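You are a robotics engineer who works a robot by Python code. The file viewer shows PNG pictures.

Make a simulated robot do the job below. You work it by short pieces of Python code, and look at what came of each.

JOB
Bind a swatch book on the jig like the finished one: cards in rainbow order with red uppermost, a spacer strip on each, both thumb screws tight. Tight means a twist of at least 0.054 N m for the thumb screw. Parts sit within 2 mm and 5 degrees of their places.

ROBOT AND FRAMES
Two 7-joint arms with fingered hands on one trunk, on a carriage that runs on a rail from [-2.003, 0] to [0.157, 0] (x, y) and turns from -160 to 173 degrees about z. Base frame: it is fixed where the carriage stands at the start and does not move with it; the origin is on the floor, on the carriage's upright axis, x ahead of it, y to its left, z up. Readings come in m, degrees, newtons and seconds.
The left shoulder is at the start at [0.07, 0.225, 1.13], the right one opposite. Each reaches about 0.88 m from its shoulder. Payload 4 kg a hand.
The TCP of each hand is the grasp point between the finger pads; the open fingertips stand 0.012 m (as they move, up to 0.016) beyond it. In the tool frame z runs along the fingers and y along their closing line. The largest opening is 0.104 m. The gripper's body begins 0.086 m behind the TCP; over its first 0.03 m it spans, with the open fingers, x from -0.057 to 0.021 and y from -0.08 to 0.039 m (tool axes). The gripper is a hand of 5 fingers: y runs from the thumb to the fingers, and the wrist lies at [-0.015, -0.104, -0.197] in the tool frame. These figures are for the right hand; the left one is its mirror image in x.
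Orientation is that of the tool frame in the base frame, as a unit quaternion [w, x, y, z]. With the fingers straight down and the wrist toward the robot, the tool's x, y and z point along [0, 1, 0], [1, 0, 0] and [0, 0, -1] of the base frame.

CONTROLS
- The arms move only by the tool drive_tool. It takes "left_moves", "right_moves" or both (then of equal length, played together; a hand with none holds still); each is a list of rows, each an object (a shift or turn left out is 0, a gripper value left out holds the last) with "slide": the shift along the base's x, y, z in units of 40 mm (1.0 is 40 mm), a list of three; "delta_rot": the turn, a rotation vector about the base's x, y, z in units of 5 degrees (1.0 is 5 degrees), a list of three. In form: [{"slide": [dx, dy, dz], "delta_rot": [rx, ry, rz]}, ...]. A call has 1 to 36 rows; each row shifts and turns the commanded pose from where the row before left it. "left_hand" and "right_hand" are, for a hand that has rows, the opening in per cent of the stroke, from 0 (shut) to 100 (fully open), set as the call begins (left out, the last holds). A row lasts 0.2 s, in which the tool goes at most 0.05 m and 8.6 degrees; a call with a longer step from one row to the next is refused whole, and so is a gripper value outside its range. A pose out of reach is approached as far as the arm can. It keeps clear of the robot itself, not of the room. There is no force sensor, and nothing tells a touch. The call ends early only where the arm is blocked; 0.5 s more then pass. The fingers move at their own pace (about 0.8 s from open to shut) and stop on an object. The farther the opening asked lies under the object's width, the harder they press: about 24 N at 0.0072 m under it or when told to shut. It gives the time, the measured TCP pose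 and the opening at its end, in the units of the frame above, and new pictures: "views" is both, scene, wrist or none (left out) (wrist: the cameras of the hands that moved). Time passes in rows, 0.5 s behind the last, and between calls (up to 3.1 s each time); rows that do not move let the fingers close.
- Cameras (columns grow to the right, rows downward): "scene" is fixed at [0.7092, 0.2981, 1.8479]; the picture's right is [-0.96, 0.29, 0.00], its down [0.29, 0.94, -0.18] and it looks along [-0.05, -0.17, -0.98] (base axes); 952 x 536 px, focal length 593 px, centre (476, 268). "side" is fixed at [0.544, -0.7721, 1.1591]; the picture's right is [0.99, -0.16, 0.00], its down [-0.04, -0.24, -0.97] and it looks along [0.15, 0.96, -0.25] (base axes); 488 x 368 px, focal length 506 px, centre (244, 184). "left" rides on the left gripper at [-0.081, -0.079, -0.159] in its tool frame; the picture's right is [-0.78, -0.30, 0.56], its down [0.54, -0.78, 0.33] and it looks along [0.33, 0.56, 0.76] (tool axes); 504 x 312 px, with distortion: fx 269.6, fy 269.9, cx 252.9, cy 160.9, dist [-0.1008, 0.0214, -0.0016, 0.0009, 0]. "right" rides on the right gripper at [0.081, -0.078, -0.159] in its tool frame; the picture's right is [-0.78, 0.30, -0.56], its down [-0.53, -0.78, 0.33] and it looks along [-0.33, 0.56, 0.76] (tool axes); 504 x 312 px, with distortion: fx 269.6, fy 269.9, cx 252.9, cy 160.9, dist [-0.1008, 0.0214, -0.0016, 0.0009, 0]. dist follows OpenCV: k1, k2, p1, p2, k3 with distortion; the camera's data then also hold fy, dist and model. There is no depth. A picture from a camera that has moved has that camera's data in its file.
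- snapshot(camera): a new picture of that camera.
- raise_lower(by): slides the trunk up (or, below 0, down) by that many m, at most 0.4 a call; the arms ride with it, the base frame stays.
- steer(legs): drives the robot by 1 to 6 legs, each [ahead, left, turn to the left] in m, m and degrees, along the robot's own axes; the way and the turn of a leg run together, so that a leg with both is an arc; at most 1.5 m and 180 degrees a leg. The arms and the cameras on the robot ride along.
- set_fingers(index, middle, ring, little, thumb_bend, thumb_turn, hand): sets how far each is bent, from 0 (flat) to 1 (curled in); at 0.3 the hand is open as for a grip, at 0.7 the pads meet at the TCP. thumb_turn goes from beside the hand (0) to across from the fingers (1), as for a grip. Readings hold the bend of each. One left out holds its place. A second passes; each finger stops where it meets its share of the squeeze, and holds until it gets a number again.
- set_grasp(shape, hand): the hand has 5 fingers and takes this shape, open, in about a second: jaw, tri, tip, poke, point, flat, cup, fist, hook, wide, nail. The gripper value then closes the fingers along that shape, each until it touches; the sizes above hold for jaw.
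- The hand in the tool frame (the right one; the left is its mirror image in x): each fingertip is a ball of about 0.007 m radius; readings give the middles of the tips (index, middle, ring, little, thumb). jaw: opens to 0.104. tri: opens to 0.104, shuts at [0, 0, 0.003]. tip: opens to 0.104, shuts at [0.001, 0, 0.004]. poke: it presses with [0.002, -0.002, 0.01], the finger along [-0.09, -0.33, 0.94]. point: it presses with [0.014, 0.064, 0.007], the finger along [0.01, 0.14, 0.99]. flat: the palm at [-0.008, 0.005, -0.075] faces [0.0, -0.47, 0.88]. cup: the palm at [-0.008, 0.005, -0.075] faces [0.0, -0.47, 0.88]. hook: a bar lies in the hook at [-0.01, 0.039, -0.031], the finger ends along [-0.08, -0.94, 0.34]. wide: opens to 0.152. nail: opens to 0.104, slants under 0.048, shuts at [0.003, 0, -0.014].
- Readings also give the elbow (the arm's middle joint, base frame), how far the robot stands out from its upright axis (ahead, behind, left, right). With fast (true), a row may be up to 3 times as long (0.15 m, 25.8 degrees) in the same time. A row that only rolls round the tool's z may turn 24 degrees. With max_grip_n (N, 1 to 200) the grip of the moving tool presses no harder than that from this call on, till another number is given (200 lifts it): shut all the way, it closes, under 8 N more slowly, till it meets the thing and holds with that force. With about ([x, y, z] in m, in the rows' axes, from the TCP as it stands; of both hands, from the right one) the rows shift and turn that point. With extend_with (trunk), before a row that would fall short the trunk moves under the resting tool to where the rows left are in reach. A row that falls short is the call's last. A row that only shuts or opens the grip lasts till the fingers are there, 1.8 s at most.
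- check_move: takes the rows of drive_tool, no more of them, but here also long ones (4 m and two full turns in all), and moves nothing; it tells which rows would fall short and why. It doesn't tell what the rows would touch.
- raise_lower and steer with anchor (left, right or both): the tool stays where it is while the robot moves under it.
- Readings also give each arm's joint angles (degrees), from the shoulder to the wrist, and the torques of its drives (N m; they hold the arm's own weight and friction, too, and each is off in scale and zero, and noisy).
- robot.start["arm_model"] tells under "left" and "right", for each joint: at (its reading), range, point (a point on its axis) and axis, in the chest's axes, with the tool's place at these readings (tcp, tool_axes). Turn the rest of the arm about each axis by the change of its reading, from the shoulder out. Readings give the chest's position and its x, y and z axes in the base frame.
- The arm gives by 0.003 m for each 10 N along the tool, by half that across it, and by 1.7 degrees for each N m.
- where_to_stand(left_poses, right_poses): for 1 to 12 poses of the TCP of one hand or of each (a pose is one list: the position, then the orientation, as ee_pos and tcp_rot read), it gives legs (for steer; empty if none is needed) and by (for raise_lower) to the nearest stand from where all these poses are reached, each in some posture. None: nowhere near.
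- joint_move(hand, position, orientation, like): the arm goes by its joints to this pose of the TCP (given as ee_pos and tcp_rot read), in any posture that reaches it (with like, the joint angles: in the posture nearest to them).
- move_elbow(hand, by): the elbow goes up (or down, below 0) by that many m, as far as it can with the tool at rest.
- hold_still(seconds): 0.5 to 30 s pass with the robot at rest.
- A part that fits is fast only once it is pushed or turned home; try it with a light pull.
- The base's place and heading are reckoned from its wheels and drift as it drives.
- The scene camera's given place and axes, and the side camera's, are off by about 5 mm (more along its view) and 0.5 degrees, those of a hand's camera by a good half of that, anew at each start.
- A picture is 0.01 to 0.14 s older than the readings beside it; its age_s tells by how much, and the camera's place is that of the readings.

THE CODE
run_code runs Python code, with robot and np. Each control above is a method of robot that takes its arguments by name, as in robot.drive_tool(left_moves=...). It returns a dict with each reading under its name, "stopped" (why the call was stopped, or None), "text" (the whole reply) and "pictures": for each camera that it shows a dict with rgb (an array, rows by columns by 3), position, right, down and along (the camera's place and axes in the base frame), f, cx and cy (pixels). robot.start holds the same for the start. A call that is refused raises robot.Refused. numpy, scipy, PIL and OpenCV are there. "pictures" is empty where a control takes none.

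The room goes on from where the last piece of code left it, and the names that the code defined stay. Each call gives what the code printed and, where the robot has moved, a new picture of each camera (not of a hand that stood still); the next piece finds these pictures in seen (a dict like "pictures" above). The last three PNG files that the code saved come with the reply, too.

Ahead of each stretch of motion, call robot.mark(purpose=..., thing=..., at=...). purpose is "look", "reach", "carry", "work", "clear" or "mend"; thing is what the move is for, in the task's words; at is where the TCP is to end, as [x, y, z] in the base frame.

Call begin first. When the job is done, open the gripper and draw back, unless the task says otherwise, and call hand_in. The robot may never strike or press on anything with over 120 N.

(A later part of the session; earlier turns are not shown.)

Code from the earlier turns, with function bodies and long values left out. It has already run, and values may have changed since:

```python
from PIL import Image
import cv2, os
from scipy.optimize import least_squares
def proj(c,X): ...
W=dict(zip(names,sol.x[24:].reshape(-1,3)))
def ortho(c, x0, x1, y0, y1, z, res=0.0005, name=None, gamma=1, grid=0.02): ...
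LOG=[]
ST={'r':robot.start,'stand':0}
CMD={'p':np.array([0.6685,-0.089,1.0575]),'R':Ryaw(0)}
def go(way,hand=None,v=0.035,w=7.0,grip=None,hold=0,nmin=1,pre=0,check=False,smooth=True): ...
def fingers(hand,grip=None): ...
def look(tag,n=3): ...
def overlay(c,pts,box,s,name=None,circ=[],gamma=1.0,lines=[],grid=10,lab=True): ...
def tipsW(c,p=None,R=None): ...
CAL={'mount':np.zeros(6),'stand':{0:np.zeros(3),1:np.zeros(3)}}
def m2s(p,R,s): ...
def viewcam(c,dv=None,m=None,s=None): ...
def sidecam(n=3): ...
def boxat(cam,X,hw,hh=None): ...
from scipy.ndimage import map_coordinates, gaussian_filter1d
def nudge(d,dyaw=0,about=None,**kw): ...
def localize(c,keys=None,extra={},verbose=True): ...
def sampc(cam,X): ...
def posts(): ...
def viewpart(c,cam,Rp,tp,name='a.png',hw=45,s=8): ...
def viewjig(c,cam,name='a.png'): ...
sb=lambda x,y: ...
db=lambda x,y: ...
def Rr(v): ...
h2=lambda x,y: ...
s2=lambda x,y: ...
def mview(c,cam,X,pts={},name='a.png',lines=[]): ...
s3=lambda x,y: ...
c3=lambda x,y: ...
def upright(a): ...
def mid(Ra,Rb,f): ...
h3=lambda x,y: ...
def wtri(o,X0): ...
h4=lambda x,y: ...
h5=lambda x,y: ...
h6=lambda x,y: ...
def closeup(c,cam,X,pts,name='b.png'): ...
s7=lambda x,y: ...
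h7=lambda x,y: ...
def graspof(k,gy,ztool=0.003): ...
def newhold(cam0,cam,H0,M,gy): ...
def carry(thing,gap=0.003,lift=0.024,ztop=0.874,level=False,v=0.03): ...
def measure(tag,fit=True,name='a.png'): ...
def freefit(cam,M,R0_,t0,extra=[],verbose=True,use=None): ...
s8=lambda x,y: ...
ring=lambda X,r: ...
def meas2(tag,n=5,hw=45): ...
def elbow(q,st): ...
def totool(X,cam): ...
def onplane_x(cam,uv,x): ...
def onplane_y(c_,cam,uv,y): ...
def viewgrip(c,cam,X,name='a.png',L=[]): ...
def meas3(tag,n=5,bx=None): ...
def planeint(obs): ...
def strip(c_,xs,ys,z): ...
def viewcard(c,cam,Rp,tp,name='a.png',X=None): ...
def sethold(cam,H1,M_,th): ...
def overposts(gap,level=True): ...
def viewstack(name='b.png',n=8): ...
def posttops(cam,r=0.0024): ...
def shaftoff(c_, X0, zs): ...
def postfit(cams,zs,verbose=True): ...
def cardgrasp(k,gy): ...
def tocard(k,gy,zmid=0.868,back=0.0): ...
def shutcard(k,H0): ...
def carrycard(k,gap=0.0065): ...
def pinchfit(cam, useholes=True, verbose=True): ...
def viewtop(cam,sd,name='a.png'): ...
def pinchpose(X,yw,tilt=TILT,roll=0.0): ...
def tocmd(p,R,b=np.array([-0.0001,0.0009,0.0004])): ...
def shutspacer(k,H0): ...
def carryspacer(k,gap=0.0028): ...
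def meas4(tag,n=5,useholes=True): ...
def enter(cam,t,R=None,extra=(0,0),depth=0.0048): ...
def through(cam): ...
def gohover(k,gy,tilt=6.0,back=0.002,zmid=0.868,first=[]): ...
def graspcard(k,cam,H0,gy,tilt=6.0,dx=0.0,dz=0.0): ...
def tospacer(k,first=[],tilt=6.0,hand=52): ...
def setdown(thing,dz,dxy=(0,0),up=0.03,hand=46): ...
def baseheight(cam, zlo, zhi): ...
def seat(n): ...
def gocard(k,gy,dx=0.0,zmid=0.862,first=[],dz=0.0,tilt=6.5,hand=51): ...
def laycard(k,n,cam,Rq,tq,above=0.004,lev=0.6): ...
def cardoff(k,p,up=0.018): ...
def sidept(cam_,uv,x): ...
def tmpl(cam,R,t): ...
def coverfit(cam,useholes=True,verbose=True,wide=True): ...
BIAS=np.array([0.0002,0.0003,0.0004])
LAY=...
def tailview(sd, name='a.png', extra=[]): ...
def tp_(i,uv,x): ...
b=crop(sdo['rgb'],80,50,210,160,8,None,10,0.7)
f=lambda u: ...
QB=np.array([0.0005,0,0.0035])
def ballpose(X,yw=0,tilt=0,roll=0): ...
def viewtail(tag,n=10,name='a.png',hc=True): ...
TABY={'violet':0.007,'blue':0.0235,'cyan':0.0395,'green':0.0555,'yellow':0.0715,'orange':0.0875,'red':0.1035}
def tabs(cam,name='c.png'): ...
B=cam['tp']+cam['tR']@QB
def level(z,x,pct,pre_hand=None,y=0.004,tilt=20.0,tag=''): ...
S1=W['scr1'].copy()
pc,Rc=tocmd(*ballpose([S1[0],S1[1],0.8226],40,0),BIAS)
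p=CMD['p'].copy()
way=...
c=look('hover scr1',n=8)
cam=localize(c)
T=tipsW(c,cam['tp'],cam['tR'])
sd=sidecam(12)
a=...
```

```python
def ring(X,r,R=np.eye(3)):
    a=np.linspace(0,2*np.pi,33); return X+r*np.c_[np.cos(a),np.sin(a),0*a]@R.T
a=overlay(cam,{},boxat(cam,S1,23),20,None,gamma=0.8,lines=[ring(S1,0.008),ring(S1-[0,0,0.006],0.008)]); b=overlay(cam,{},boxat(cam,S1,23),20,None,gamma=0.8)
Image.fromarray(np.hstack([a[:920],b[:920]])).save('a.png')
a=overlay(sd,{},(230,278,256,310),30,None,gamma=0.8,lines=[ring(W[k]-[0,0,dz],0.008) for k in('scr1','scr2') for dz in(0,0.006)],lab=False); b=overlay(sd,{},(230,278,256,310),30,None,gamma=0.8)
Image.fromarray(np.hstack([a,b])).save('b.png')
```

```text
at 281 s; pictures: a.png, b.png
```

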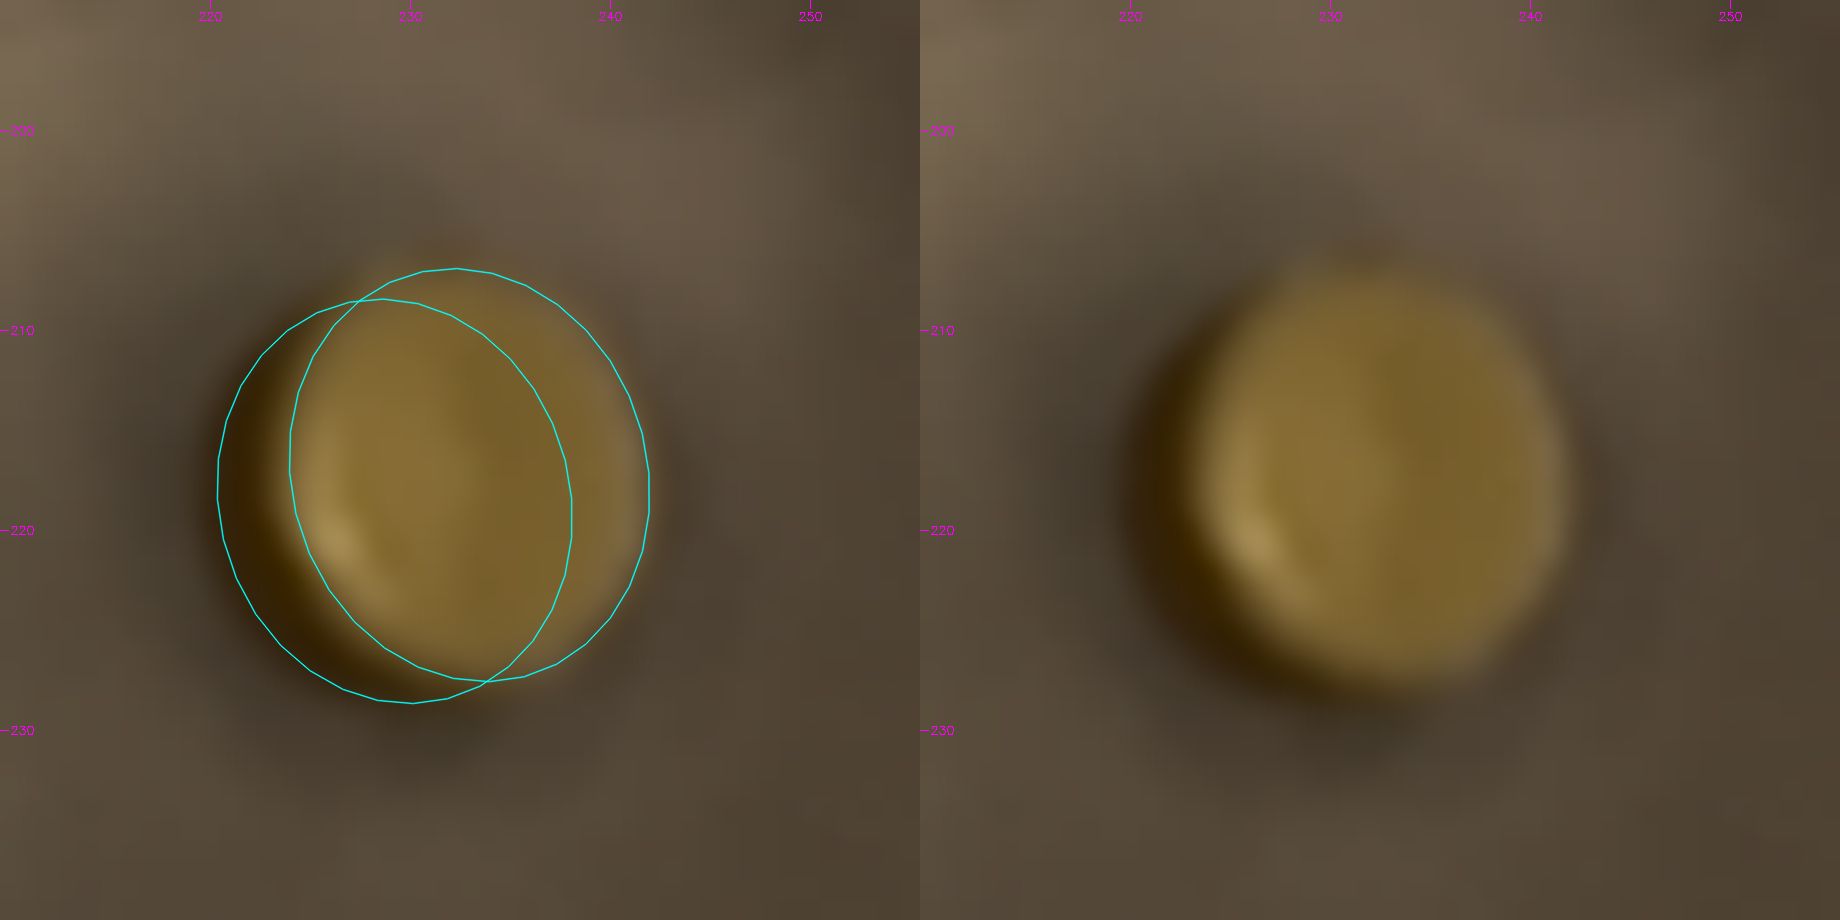

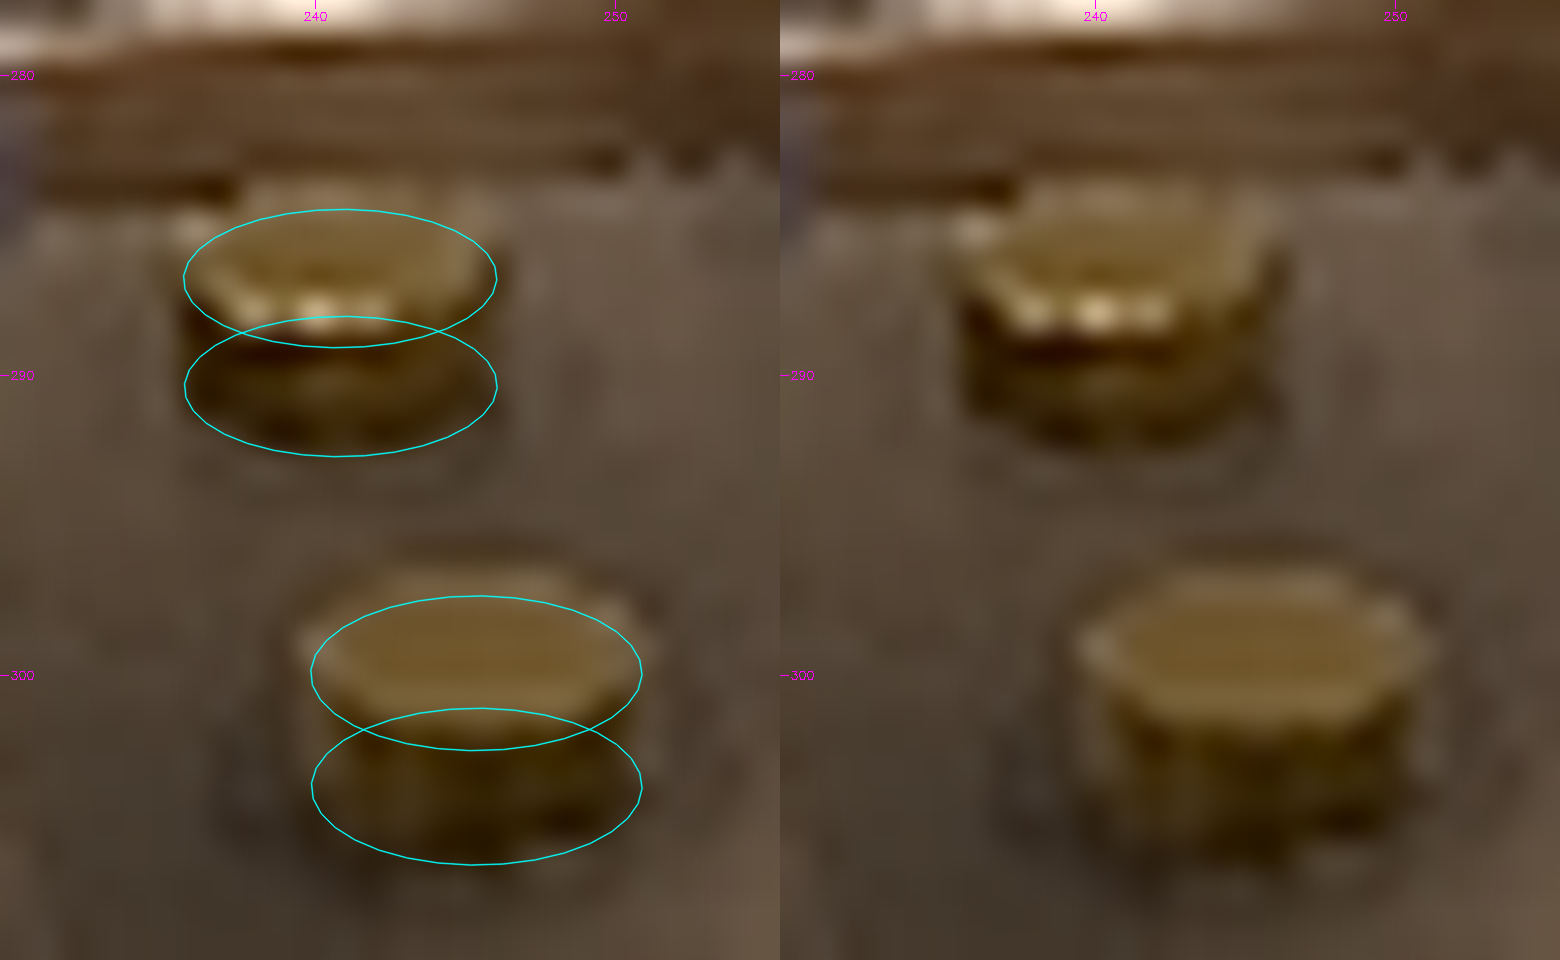

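```python
def headfit(cam,X0,R=np.eye(3),balls=None,rad=0.0081,search=0.002,verbose=True):
    # outline of the head's bright top face in the plane through X0
    X=np.array(X0,float); a=np.linspace(0,2*np.pi,48,endpoint=False); D=np.c_[np.cos(a),np.sin(a),0*a]@R.T
    for it in range(4):
        h=search if it<2 else 0.0012; s=np.arange(rad-h-0.0006,rad+h+0.0006,0.00005); v=sampc(cam,X+D[:,None,:]*s[None,:,None]); yv=v[...,0]+v[...,1]-1.3*v[...,2]
        g=-gaussian_filter1d(yv,4,axis=1,order=1,mode='nearest')*np.exp(-((s-rad)/(h*1.5))**2); w=np.clip(g-0.7*g.max(1,keepdims=True),0,None); rr=(w*s).sum(1)/np.maximum(w.sum(1),1e-12); ok=g.max(1)>0.25*np.median(g.max(1))
        if balls is not None:
            P=X+D*rad; d=P-cam['position']; d/=np.linalg.norm(d,axis=1,keepdims=True)
            for B_,rb in balls:
                u=B_-cam['position']; t_=d@u; ok&=np.linalg.norm(u-d*t_[:,None],axis=1)>rb
        Q=np.c_[np.cos(a),np.sin(a)][ok]*rr[ok,None]
        so=least_squares(lambda x:np.r_[(np.linalg.norm(Q-x[:2],axis=1)-x[2])/0.00015,(x[2]-rad)/(0.0005 if ok.sum()>36 else 0.00005)],[0,0,rad],loss='soft_l1',x_scale=1e-3); X=X+R@[so.x[0],so.x[1],0]
    e=np.std(np.linalg.norm(Q-so.x[:2],axis=1))
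    if verbose: print('   head',np.round(X,5),'r %.2f e %.2f n %d'%(so.x[2]*1000,e*1000,ok.sum()),'in tool',np.round(1000*cam['tR'].T@(X-cam['tp']),2))
    return X,so.x[2],e
for i in (2,3,136):
    cm_=viewcam(LOG[i])
    for k in('scr1','scr2'):
        if i==136 and k=='scr2': continue
        for z in(0.8205,0.8215,0.8225): print(i,k,z,end=''); headfit(cm_,np.r_[W[k][:2],z])
```

```text
2 scr1 0.8205   head [ 0.6489 -0.0673  0.8205] r 7.71 e 0.19 n 48 in tool [38.16 76.72 64.01]
2 scr1 0.8215   head [ 0.6483 -0.0675  0.8215] r 7.69 e 0.19 n 48 in tool [38.34 76.07 63.01]
2 scr1 0.8225   head [ 0.6476 -0.0677  0.8225] r 7.68 e 0.19 n 48 in tool [38.53 75.42 62.01]
2 scr2 0.8205   head [ 0.6494 -0.1116  0.8205] r 8.09 e 0.05 n 48 in tool [ 1.54 51.66 63.96]
2 scr2 0.8215   head [ 0.6488 -0.1117  0.8215] r 8.07 e 0.05 n 48 in tool [ 1.89 51.1  62.96]
2 scr2 0.8225   head [ 0.6481 -0.1117  0.8225] r 8.06 e 0.05 n 48 in tool [ 2.23 50.54 61.96]
3 scr1 0.8205   head [ 0.6482 -0.0673  0.8205] r 7.72 e 0.15 n 48 in tool [38.9  77.6  10.74]
3 scr1 0.8215   head [ 0.6473 -0.0676  0.8215] r 7.69 e 0.15 n 48 in tool [39.14 76.72  9.74]
3 scr1 0.8225   head [ 0.6465 -0.0679  0.8225] r 7.66 e 0.16 n 48 in tool [39.37 75.84  8.74]
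3 scr2 0.8205   head [ 0.6481 -0.1113  0.8205] r 7.59 e 0.32 n 47 in tool [ 2.96 52.31 10.63]
3 scr2 0.8215   head [ 0.6472 -0.1113  0.8215] r 7.57 e 0.33 n 47 in tool [ 3.41 51.56  9.63]
3 scr2 0.8225   head [ 0.6463 -0.1114  0.8225] r 7.54 e 0.33 n 47 in tool [ 3.85 50.82  8.63]
136 scr1 0.8205   head [ 0.6487 -0.0676  0.8205] r 8.00 e 0.09 n 48 in tool [ 0.05  0.96 21.01]
136 scr1 0.8215   head [ 0.6481 -0.0675  0.8215] r 7.97 e 0.09 n 48 in tool [ 0.5   0.54 20.01]
136 scr1 0.8225   head [ 0.6475 -0.0675  0.8225] r 7.94 e 0.09 n 48 in tool [ 0.94  0.12 19.01]
at 281 s; pictures: none, as the robot has not moved
```

```python
QB=np.array([0.0003,0,0.0035]); S1=np.array([0.6484,-0.0675,0.821])
def err_(cam): return m2s(cam['tp'],cam['tR'],CAL['stand'][ST['stand']])[0]-CMD['p']
pc,Rc=tocmd(*ballpose([S1[0],S1[1],0.8227],40,0),0.5*err_(cam)+0.5*np.array([0.0001,0.0003,-0.0002]))
go([(pc+[0,0,0.009],Rc),(pc,Rc)],nmin=4,hand=22)
def viewhead(tag,X0,n=6,name='a.png',fit=True,L=[]):
    c=look(tag,n=n); cam=localize(c); T=tipsW(c,cam['tp'],cam['tR']); print('   middle',np.round(cam['tp']+cam['tR']@QB,5),'tips',np.round(1000*np.array(c['r']['right_fingertips'])[[0,4]],1).tolist(),'torques',c['r']['right_joint torques'])
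    X0=X0(cam) if callable(X0) else X0
    X=headfit(cam,X0,balls=[(T[0],0.0075),(T[4],0.0095)])[0] if fit else X0
    sd=sidecam(10); LL=[ring(X,0.008),ring(X-[0,0,0.006],0.008)]+L; cc_=[(T[j],0.007) for j in(0,4)]
    a=overlay(cam,{},(208,172,280,244),13,None,cc_,gamma=0.65,lines=LL); b=overlay(sd,{},boxat(sd,X-[0,0,0.003],18),26,None,cc_,gamma=0.7,lines=LL)
    Image.fromarray(np.hstack([a[:936],b[:936]])).save(name)
    a=overlay(cam,{},(208,172,280,244),13,None,gamma=0.65); b=overlay(sd,{},boxat(sd,X-[0,0,0.003],18),26,None,gamma=0.7)
    Image.fromarray(np.hstack([a[:936],b[:936]])).save('b.png'); return c,cam,X,sd
c,cam,X,sd=viewhead('at scr1',S1)
```

```text
t 282.0 stop None p [ 0.6497 -0.067   0.8274] yaw 40.20 tilt -0.17 0.46 w 0.0214 q [41.7, 106.5, -106.1, 134.2, -19.2, -35.2, 111.4] chest [0.1563, 0.0001, 1.2272]
   rows 4 meas-cmd mm [0.819  0.8729 1.0028]
look 137 at scr1
 loc at scr1 j_rf j_rn rms 0.13
   tcp(map) [ 0.6493 -0.067   0.8268] true-cmd [0.4 0.9 0.4] [0.34 0.13 0.11]
   middle [ 0.6491 -0.0668  0.8234] tips [[0.2, 17.6, 4.0], [0.0, -19.4, 2.1]] torques [1.72, 9.22, 4.28, 1.42, -0.6, -0.34, 0.16]
   head [ 0.6486 -0.0678  0.821 ] r 8.06 e 0.15 n 42 in tool [-0.12 -1.05  5.84]
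at 282 s; pictures: scene, right, side, a.png, b.png
```

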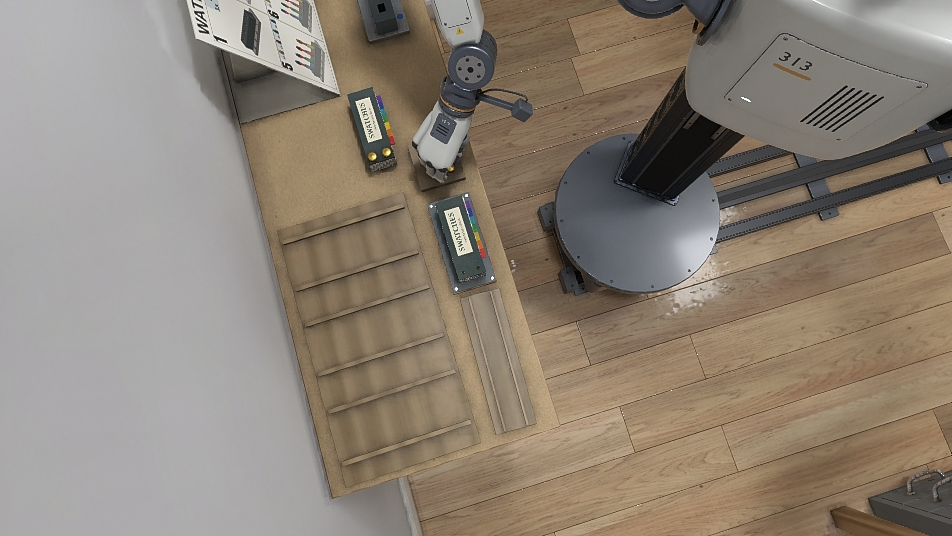

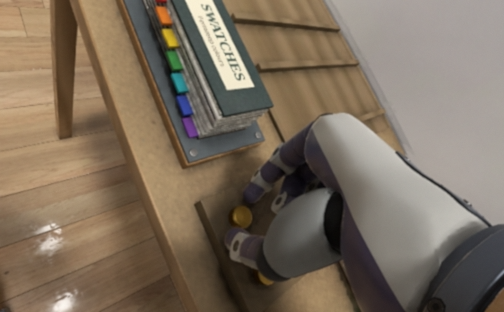

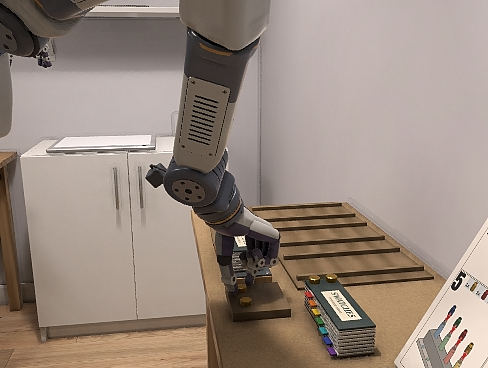

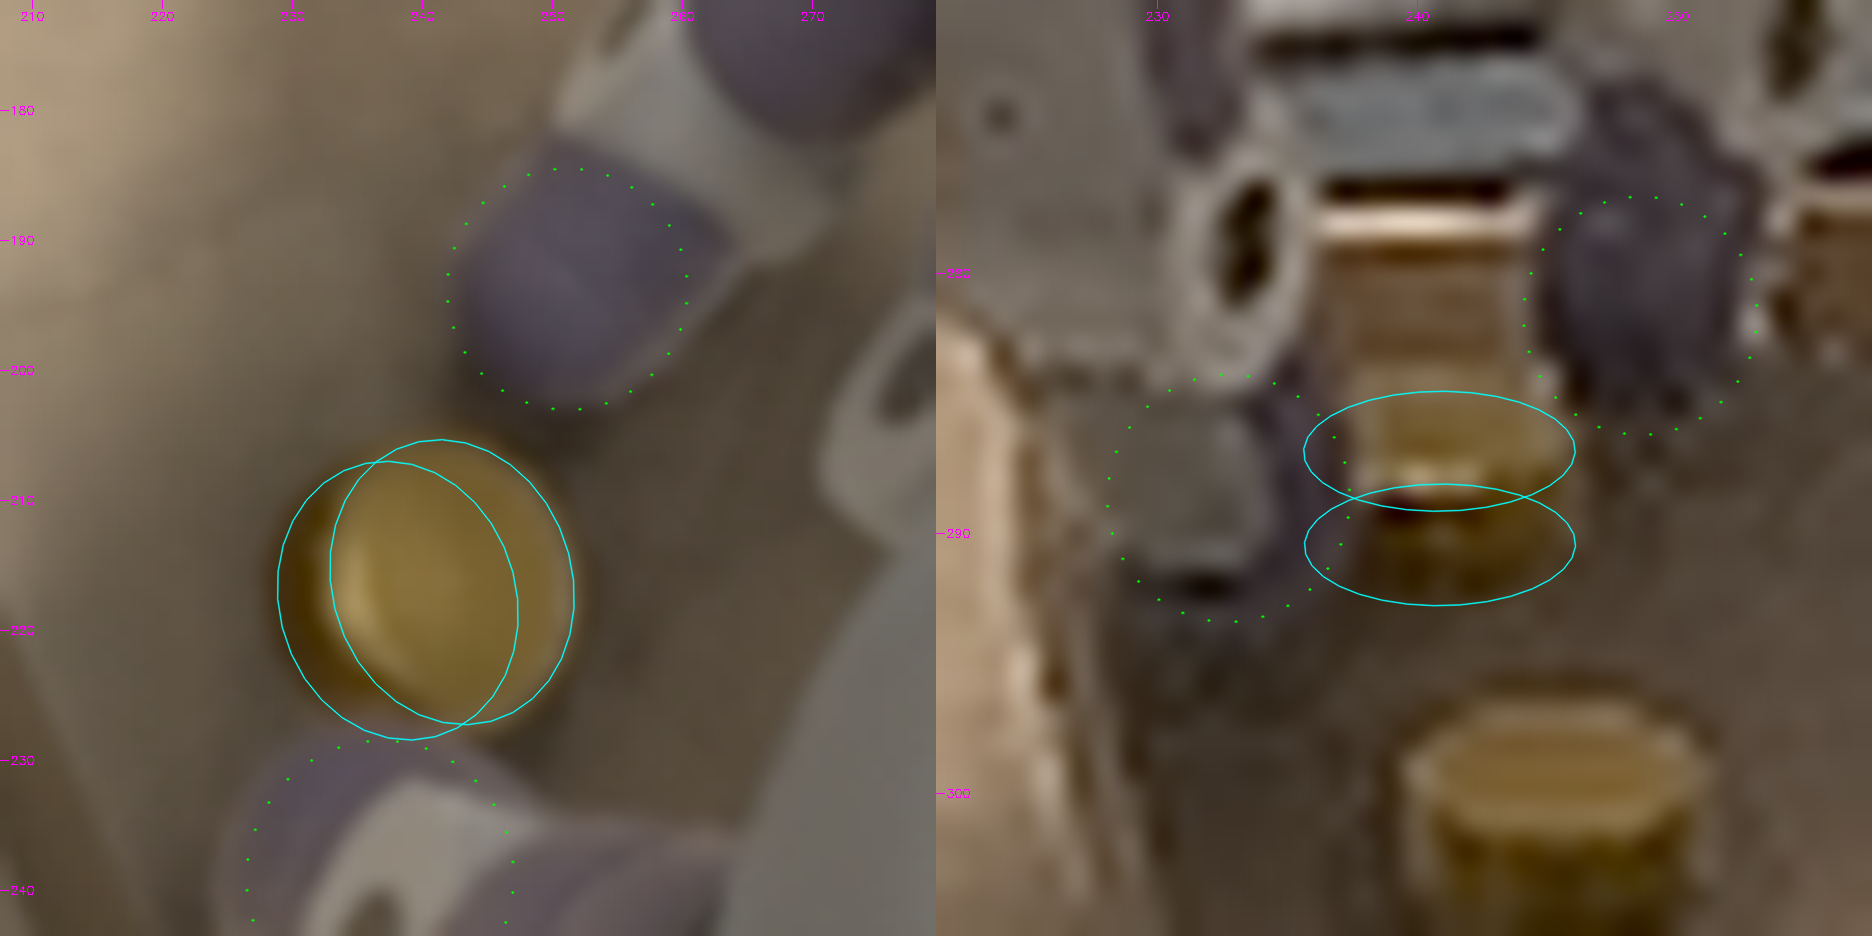

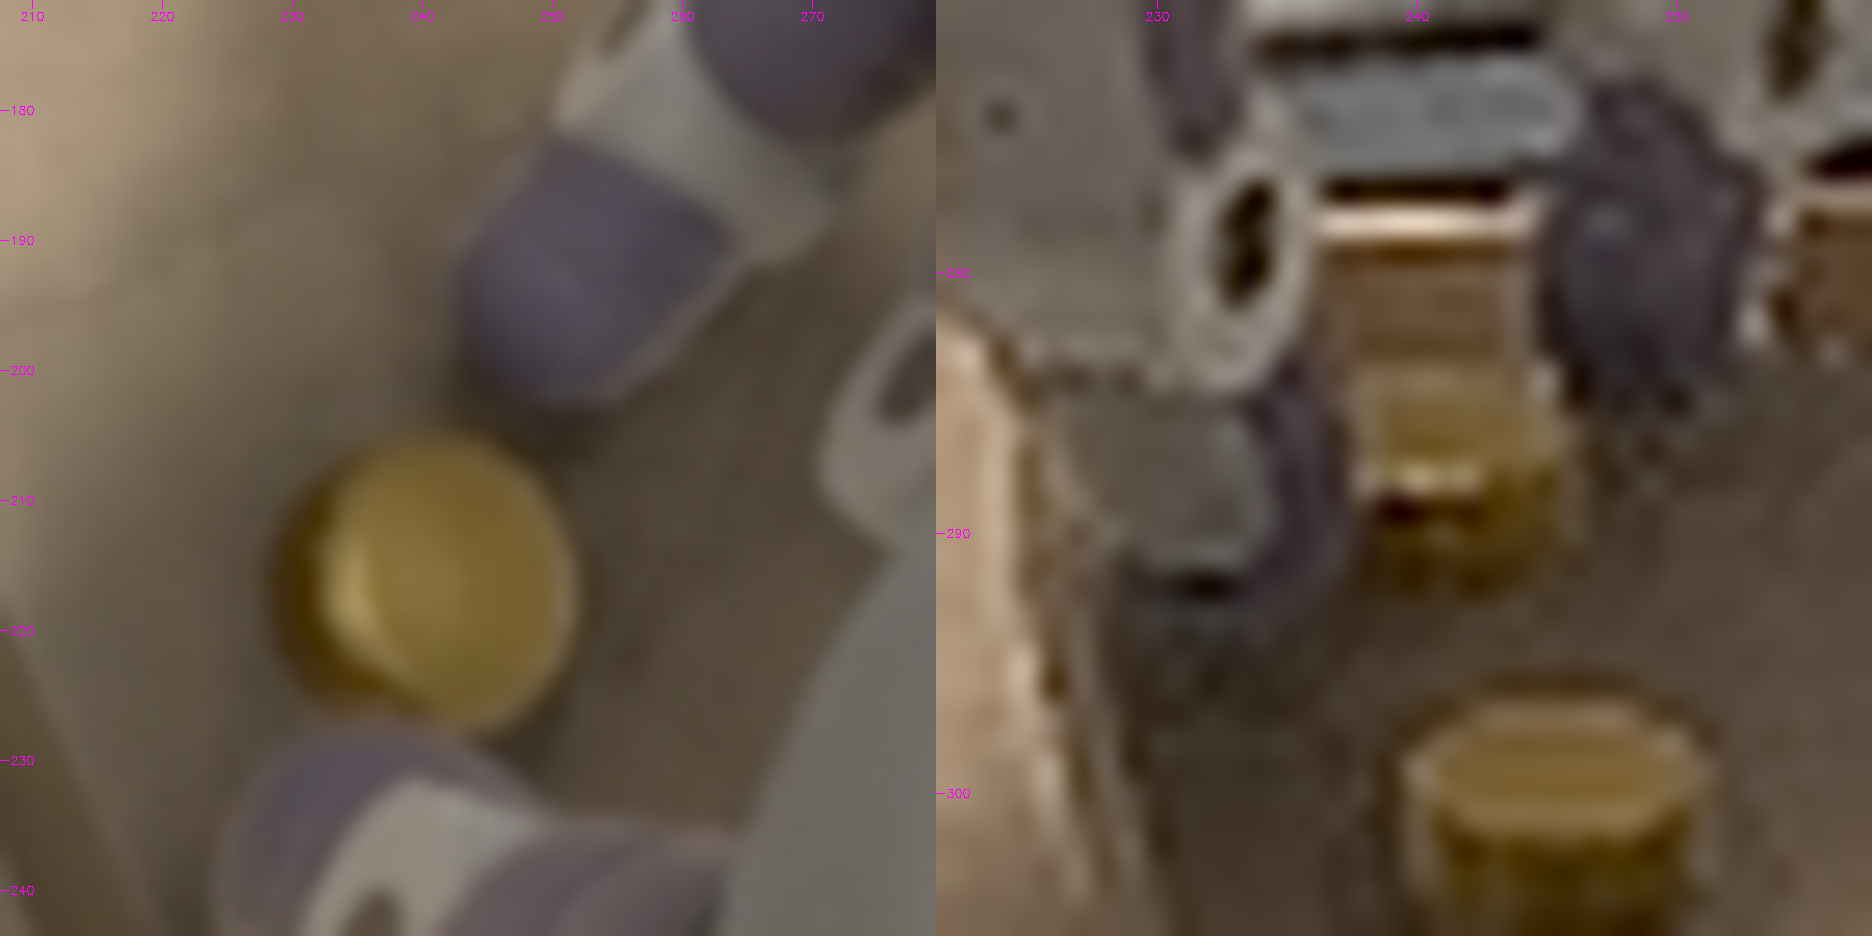

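```python
nudge([-0.0001,-0.0003,-0.001])
fingers(0,8)
c,cam,X,sd=viewhead('scr1 gripped',S1)
```

```text
t 282.5 stop None p [ 0.6491 -0.068   0.8265] yaw 40.20 tilt -0.27 0.50 w 0.0208 q [41.8, 106.3, -106.3, 134.2, -19.5, -35.5, 111.5] chest [0.1563, 0.0001, 1.2272]
   rows 1 meas-cmd mm [0.319  0.1729 1.1028]
t 283.8 stop None p [ 0.6488 -0.0673  0.8263] yaw 40.20 tilt -0.17 0.46 w 0.0107 q [41.7, 106.3, -106.3, 134.3, -19.4, -35.4, 111.4] chest [0.1562, 0.0001, 1.2272]
   tips [[0.0012, 0.0107, 0.0035], [-0.0084, -0.0027, -0.0534], [-0.0254, -0.0076, -0.0611], [-0.0357, -0.0082, -0.0665], [0.0005, -0.014, 0.0029]] [0.66, 0.97, 0.99, 1.0, 0.65, 1.0]
look 138 scr1 gripped
 loc scr1 gripped j_rf rms 0.06
   tcp(map) [ 0.6483 -0.0668  0.8258] true-cmd [-0.4  1.4  0.4] [0.34 0.09 0.14]
   middle [ 0.6481 -0.0665  0.8223] tips [[1.2, 10.7, 3.5], [0.5, -14.0, 2.9]] torques [0.3, 9.77, 3.83, 1.25, -0.41, -0.27, 0.02]
   head [ 0.648  -0.0683  0.821 ] r 8.06 e 0.11 n 21 in tool [-0.98 -1.23  4.75]
at 284 s; pictures: scene, right, side, a.png, b.png
```

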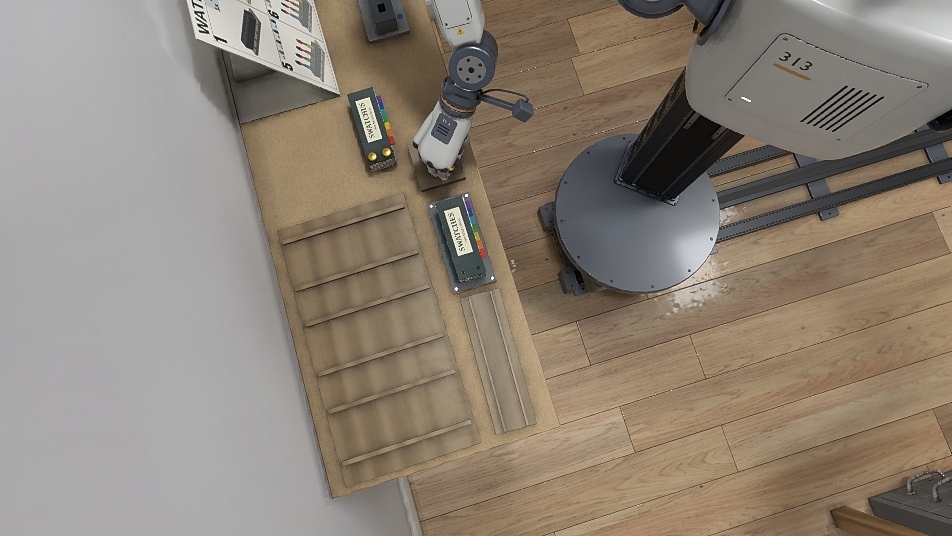

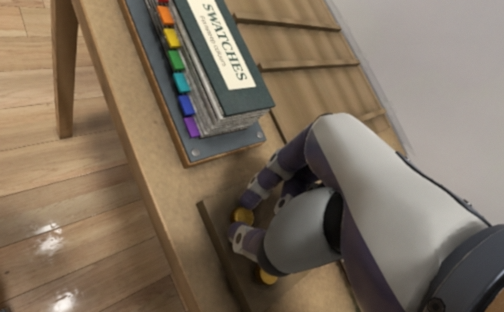

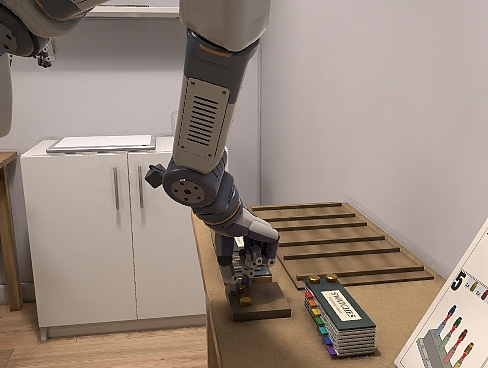

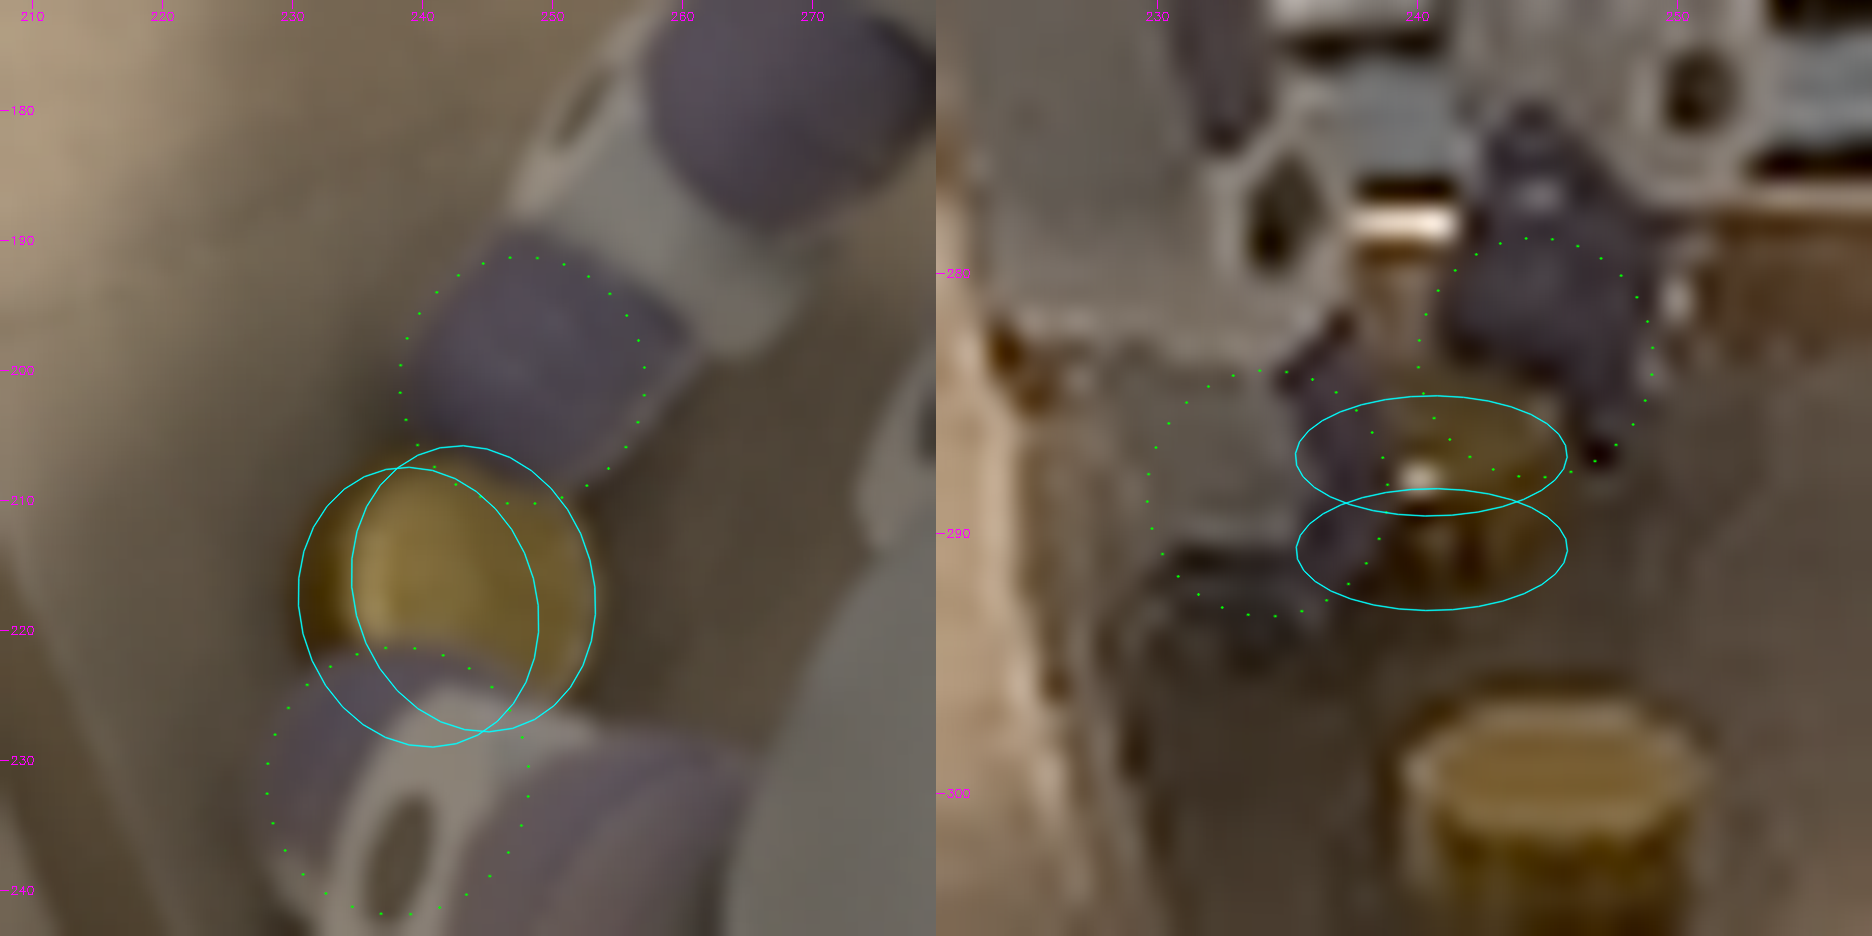

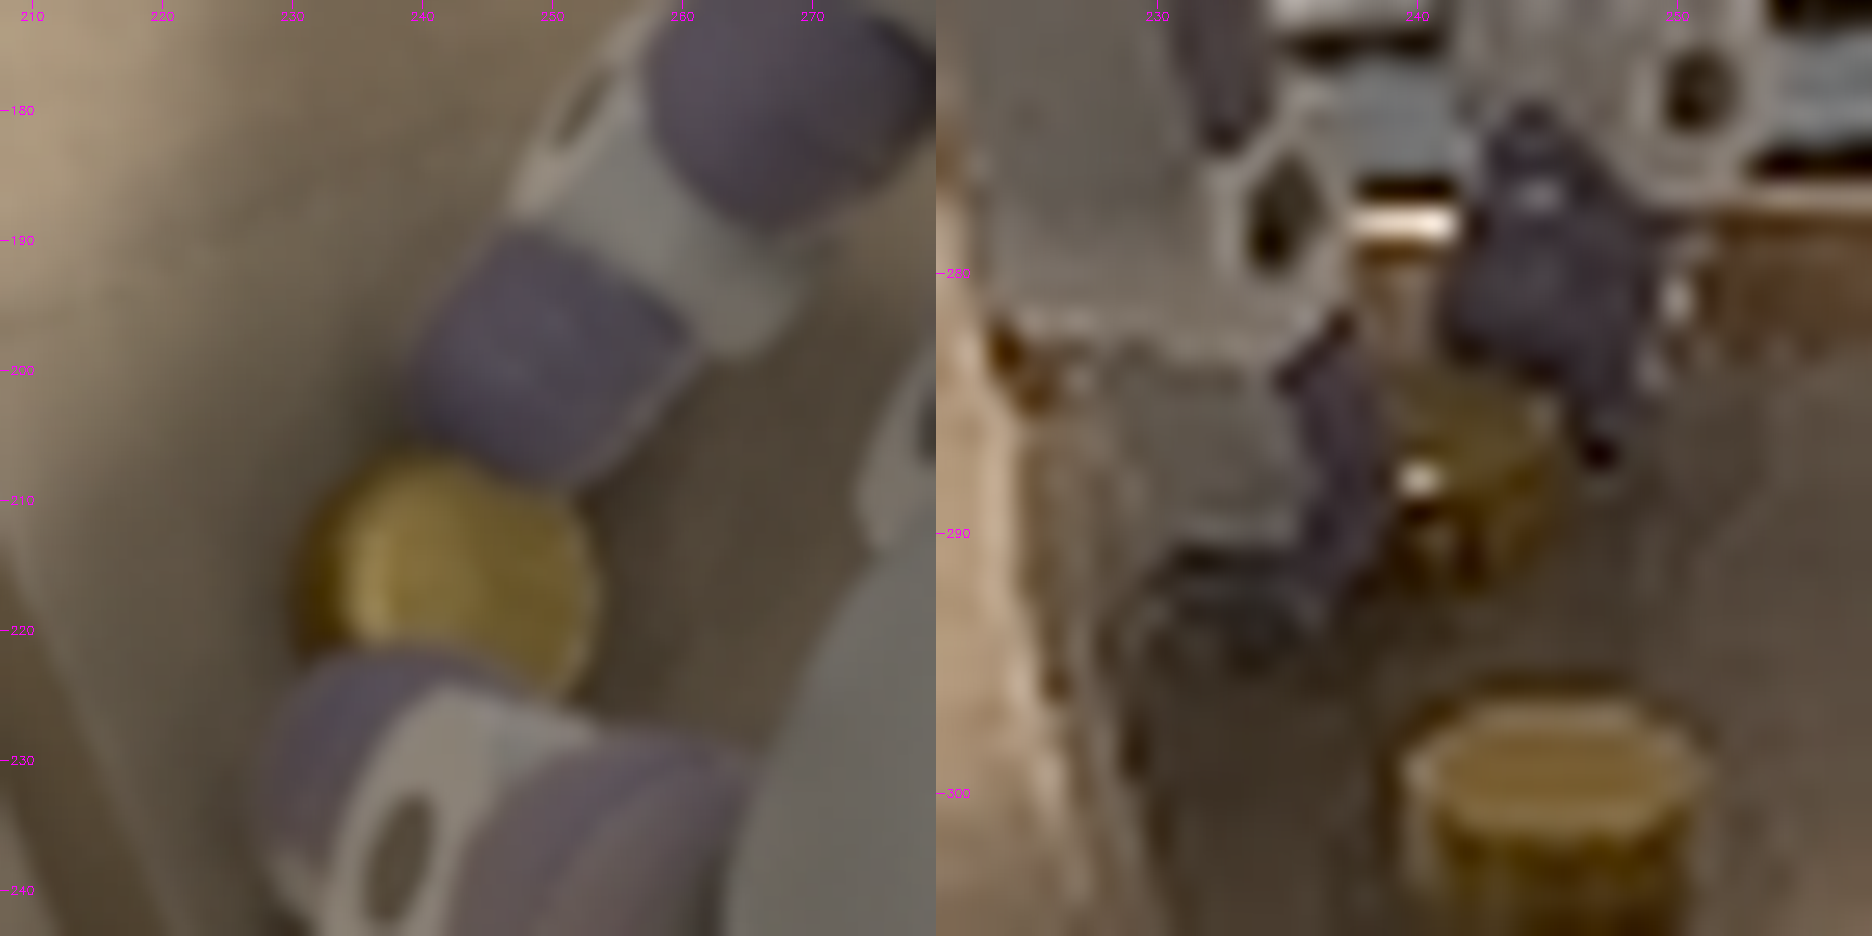

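```python
HT=cam['tR'].T@(X-cam['tp'])
robot.mark(purpose='carry',thing='thumb screw',at=[0.6809,0.1268,0.872])
nudge([0,0,0.005],nmin=2)
held=lambda cam:cam['tp']+cam['tR']@HT
c,cam,X,sd=viewhead('scr1 up 5',held)
```

```text
t 284.7 stop None p [ 0.6502 -0.0678  0.832 ] yaw 40.20 tilt -0.17 0.46 w 0.009 q [41.5, 107.5, -105.4, 134.9, -18.5, -34.8, 110.7] chest [0.1563, 0.0002, 1.2271]
   rows 2 meas-cmd mm [1.419  0.3729 1.6028]
look 139 scr1 up 5
 loc scr1 up 5 j_rf rms 0.02
   tcp(map) [ 0.6492 -0.0678  0.8317] true-cmd [0.5 0.4 1.3] [0.31 0.11 0.11]
   middle [ 0.649  -0.0676  0.8282] tips [[2.4, 5.8, 3.1], [1.2, -10.1, 1.8]] torques [1.41, 9.63, 3.41, 1.28, -0.25, -0.25, 0.02]
   head [ 0.6459 -0.072   0.8269] r 8.10 e 0.00 n 1 in tool [-1.04 -5.28  4.74]
at 285 s; pictures: scene, right, side, a.png, b.png
```

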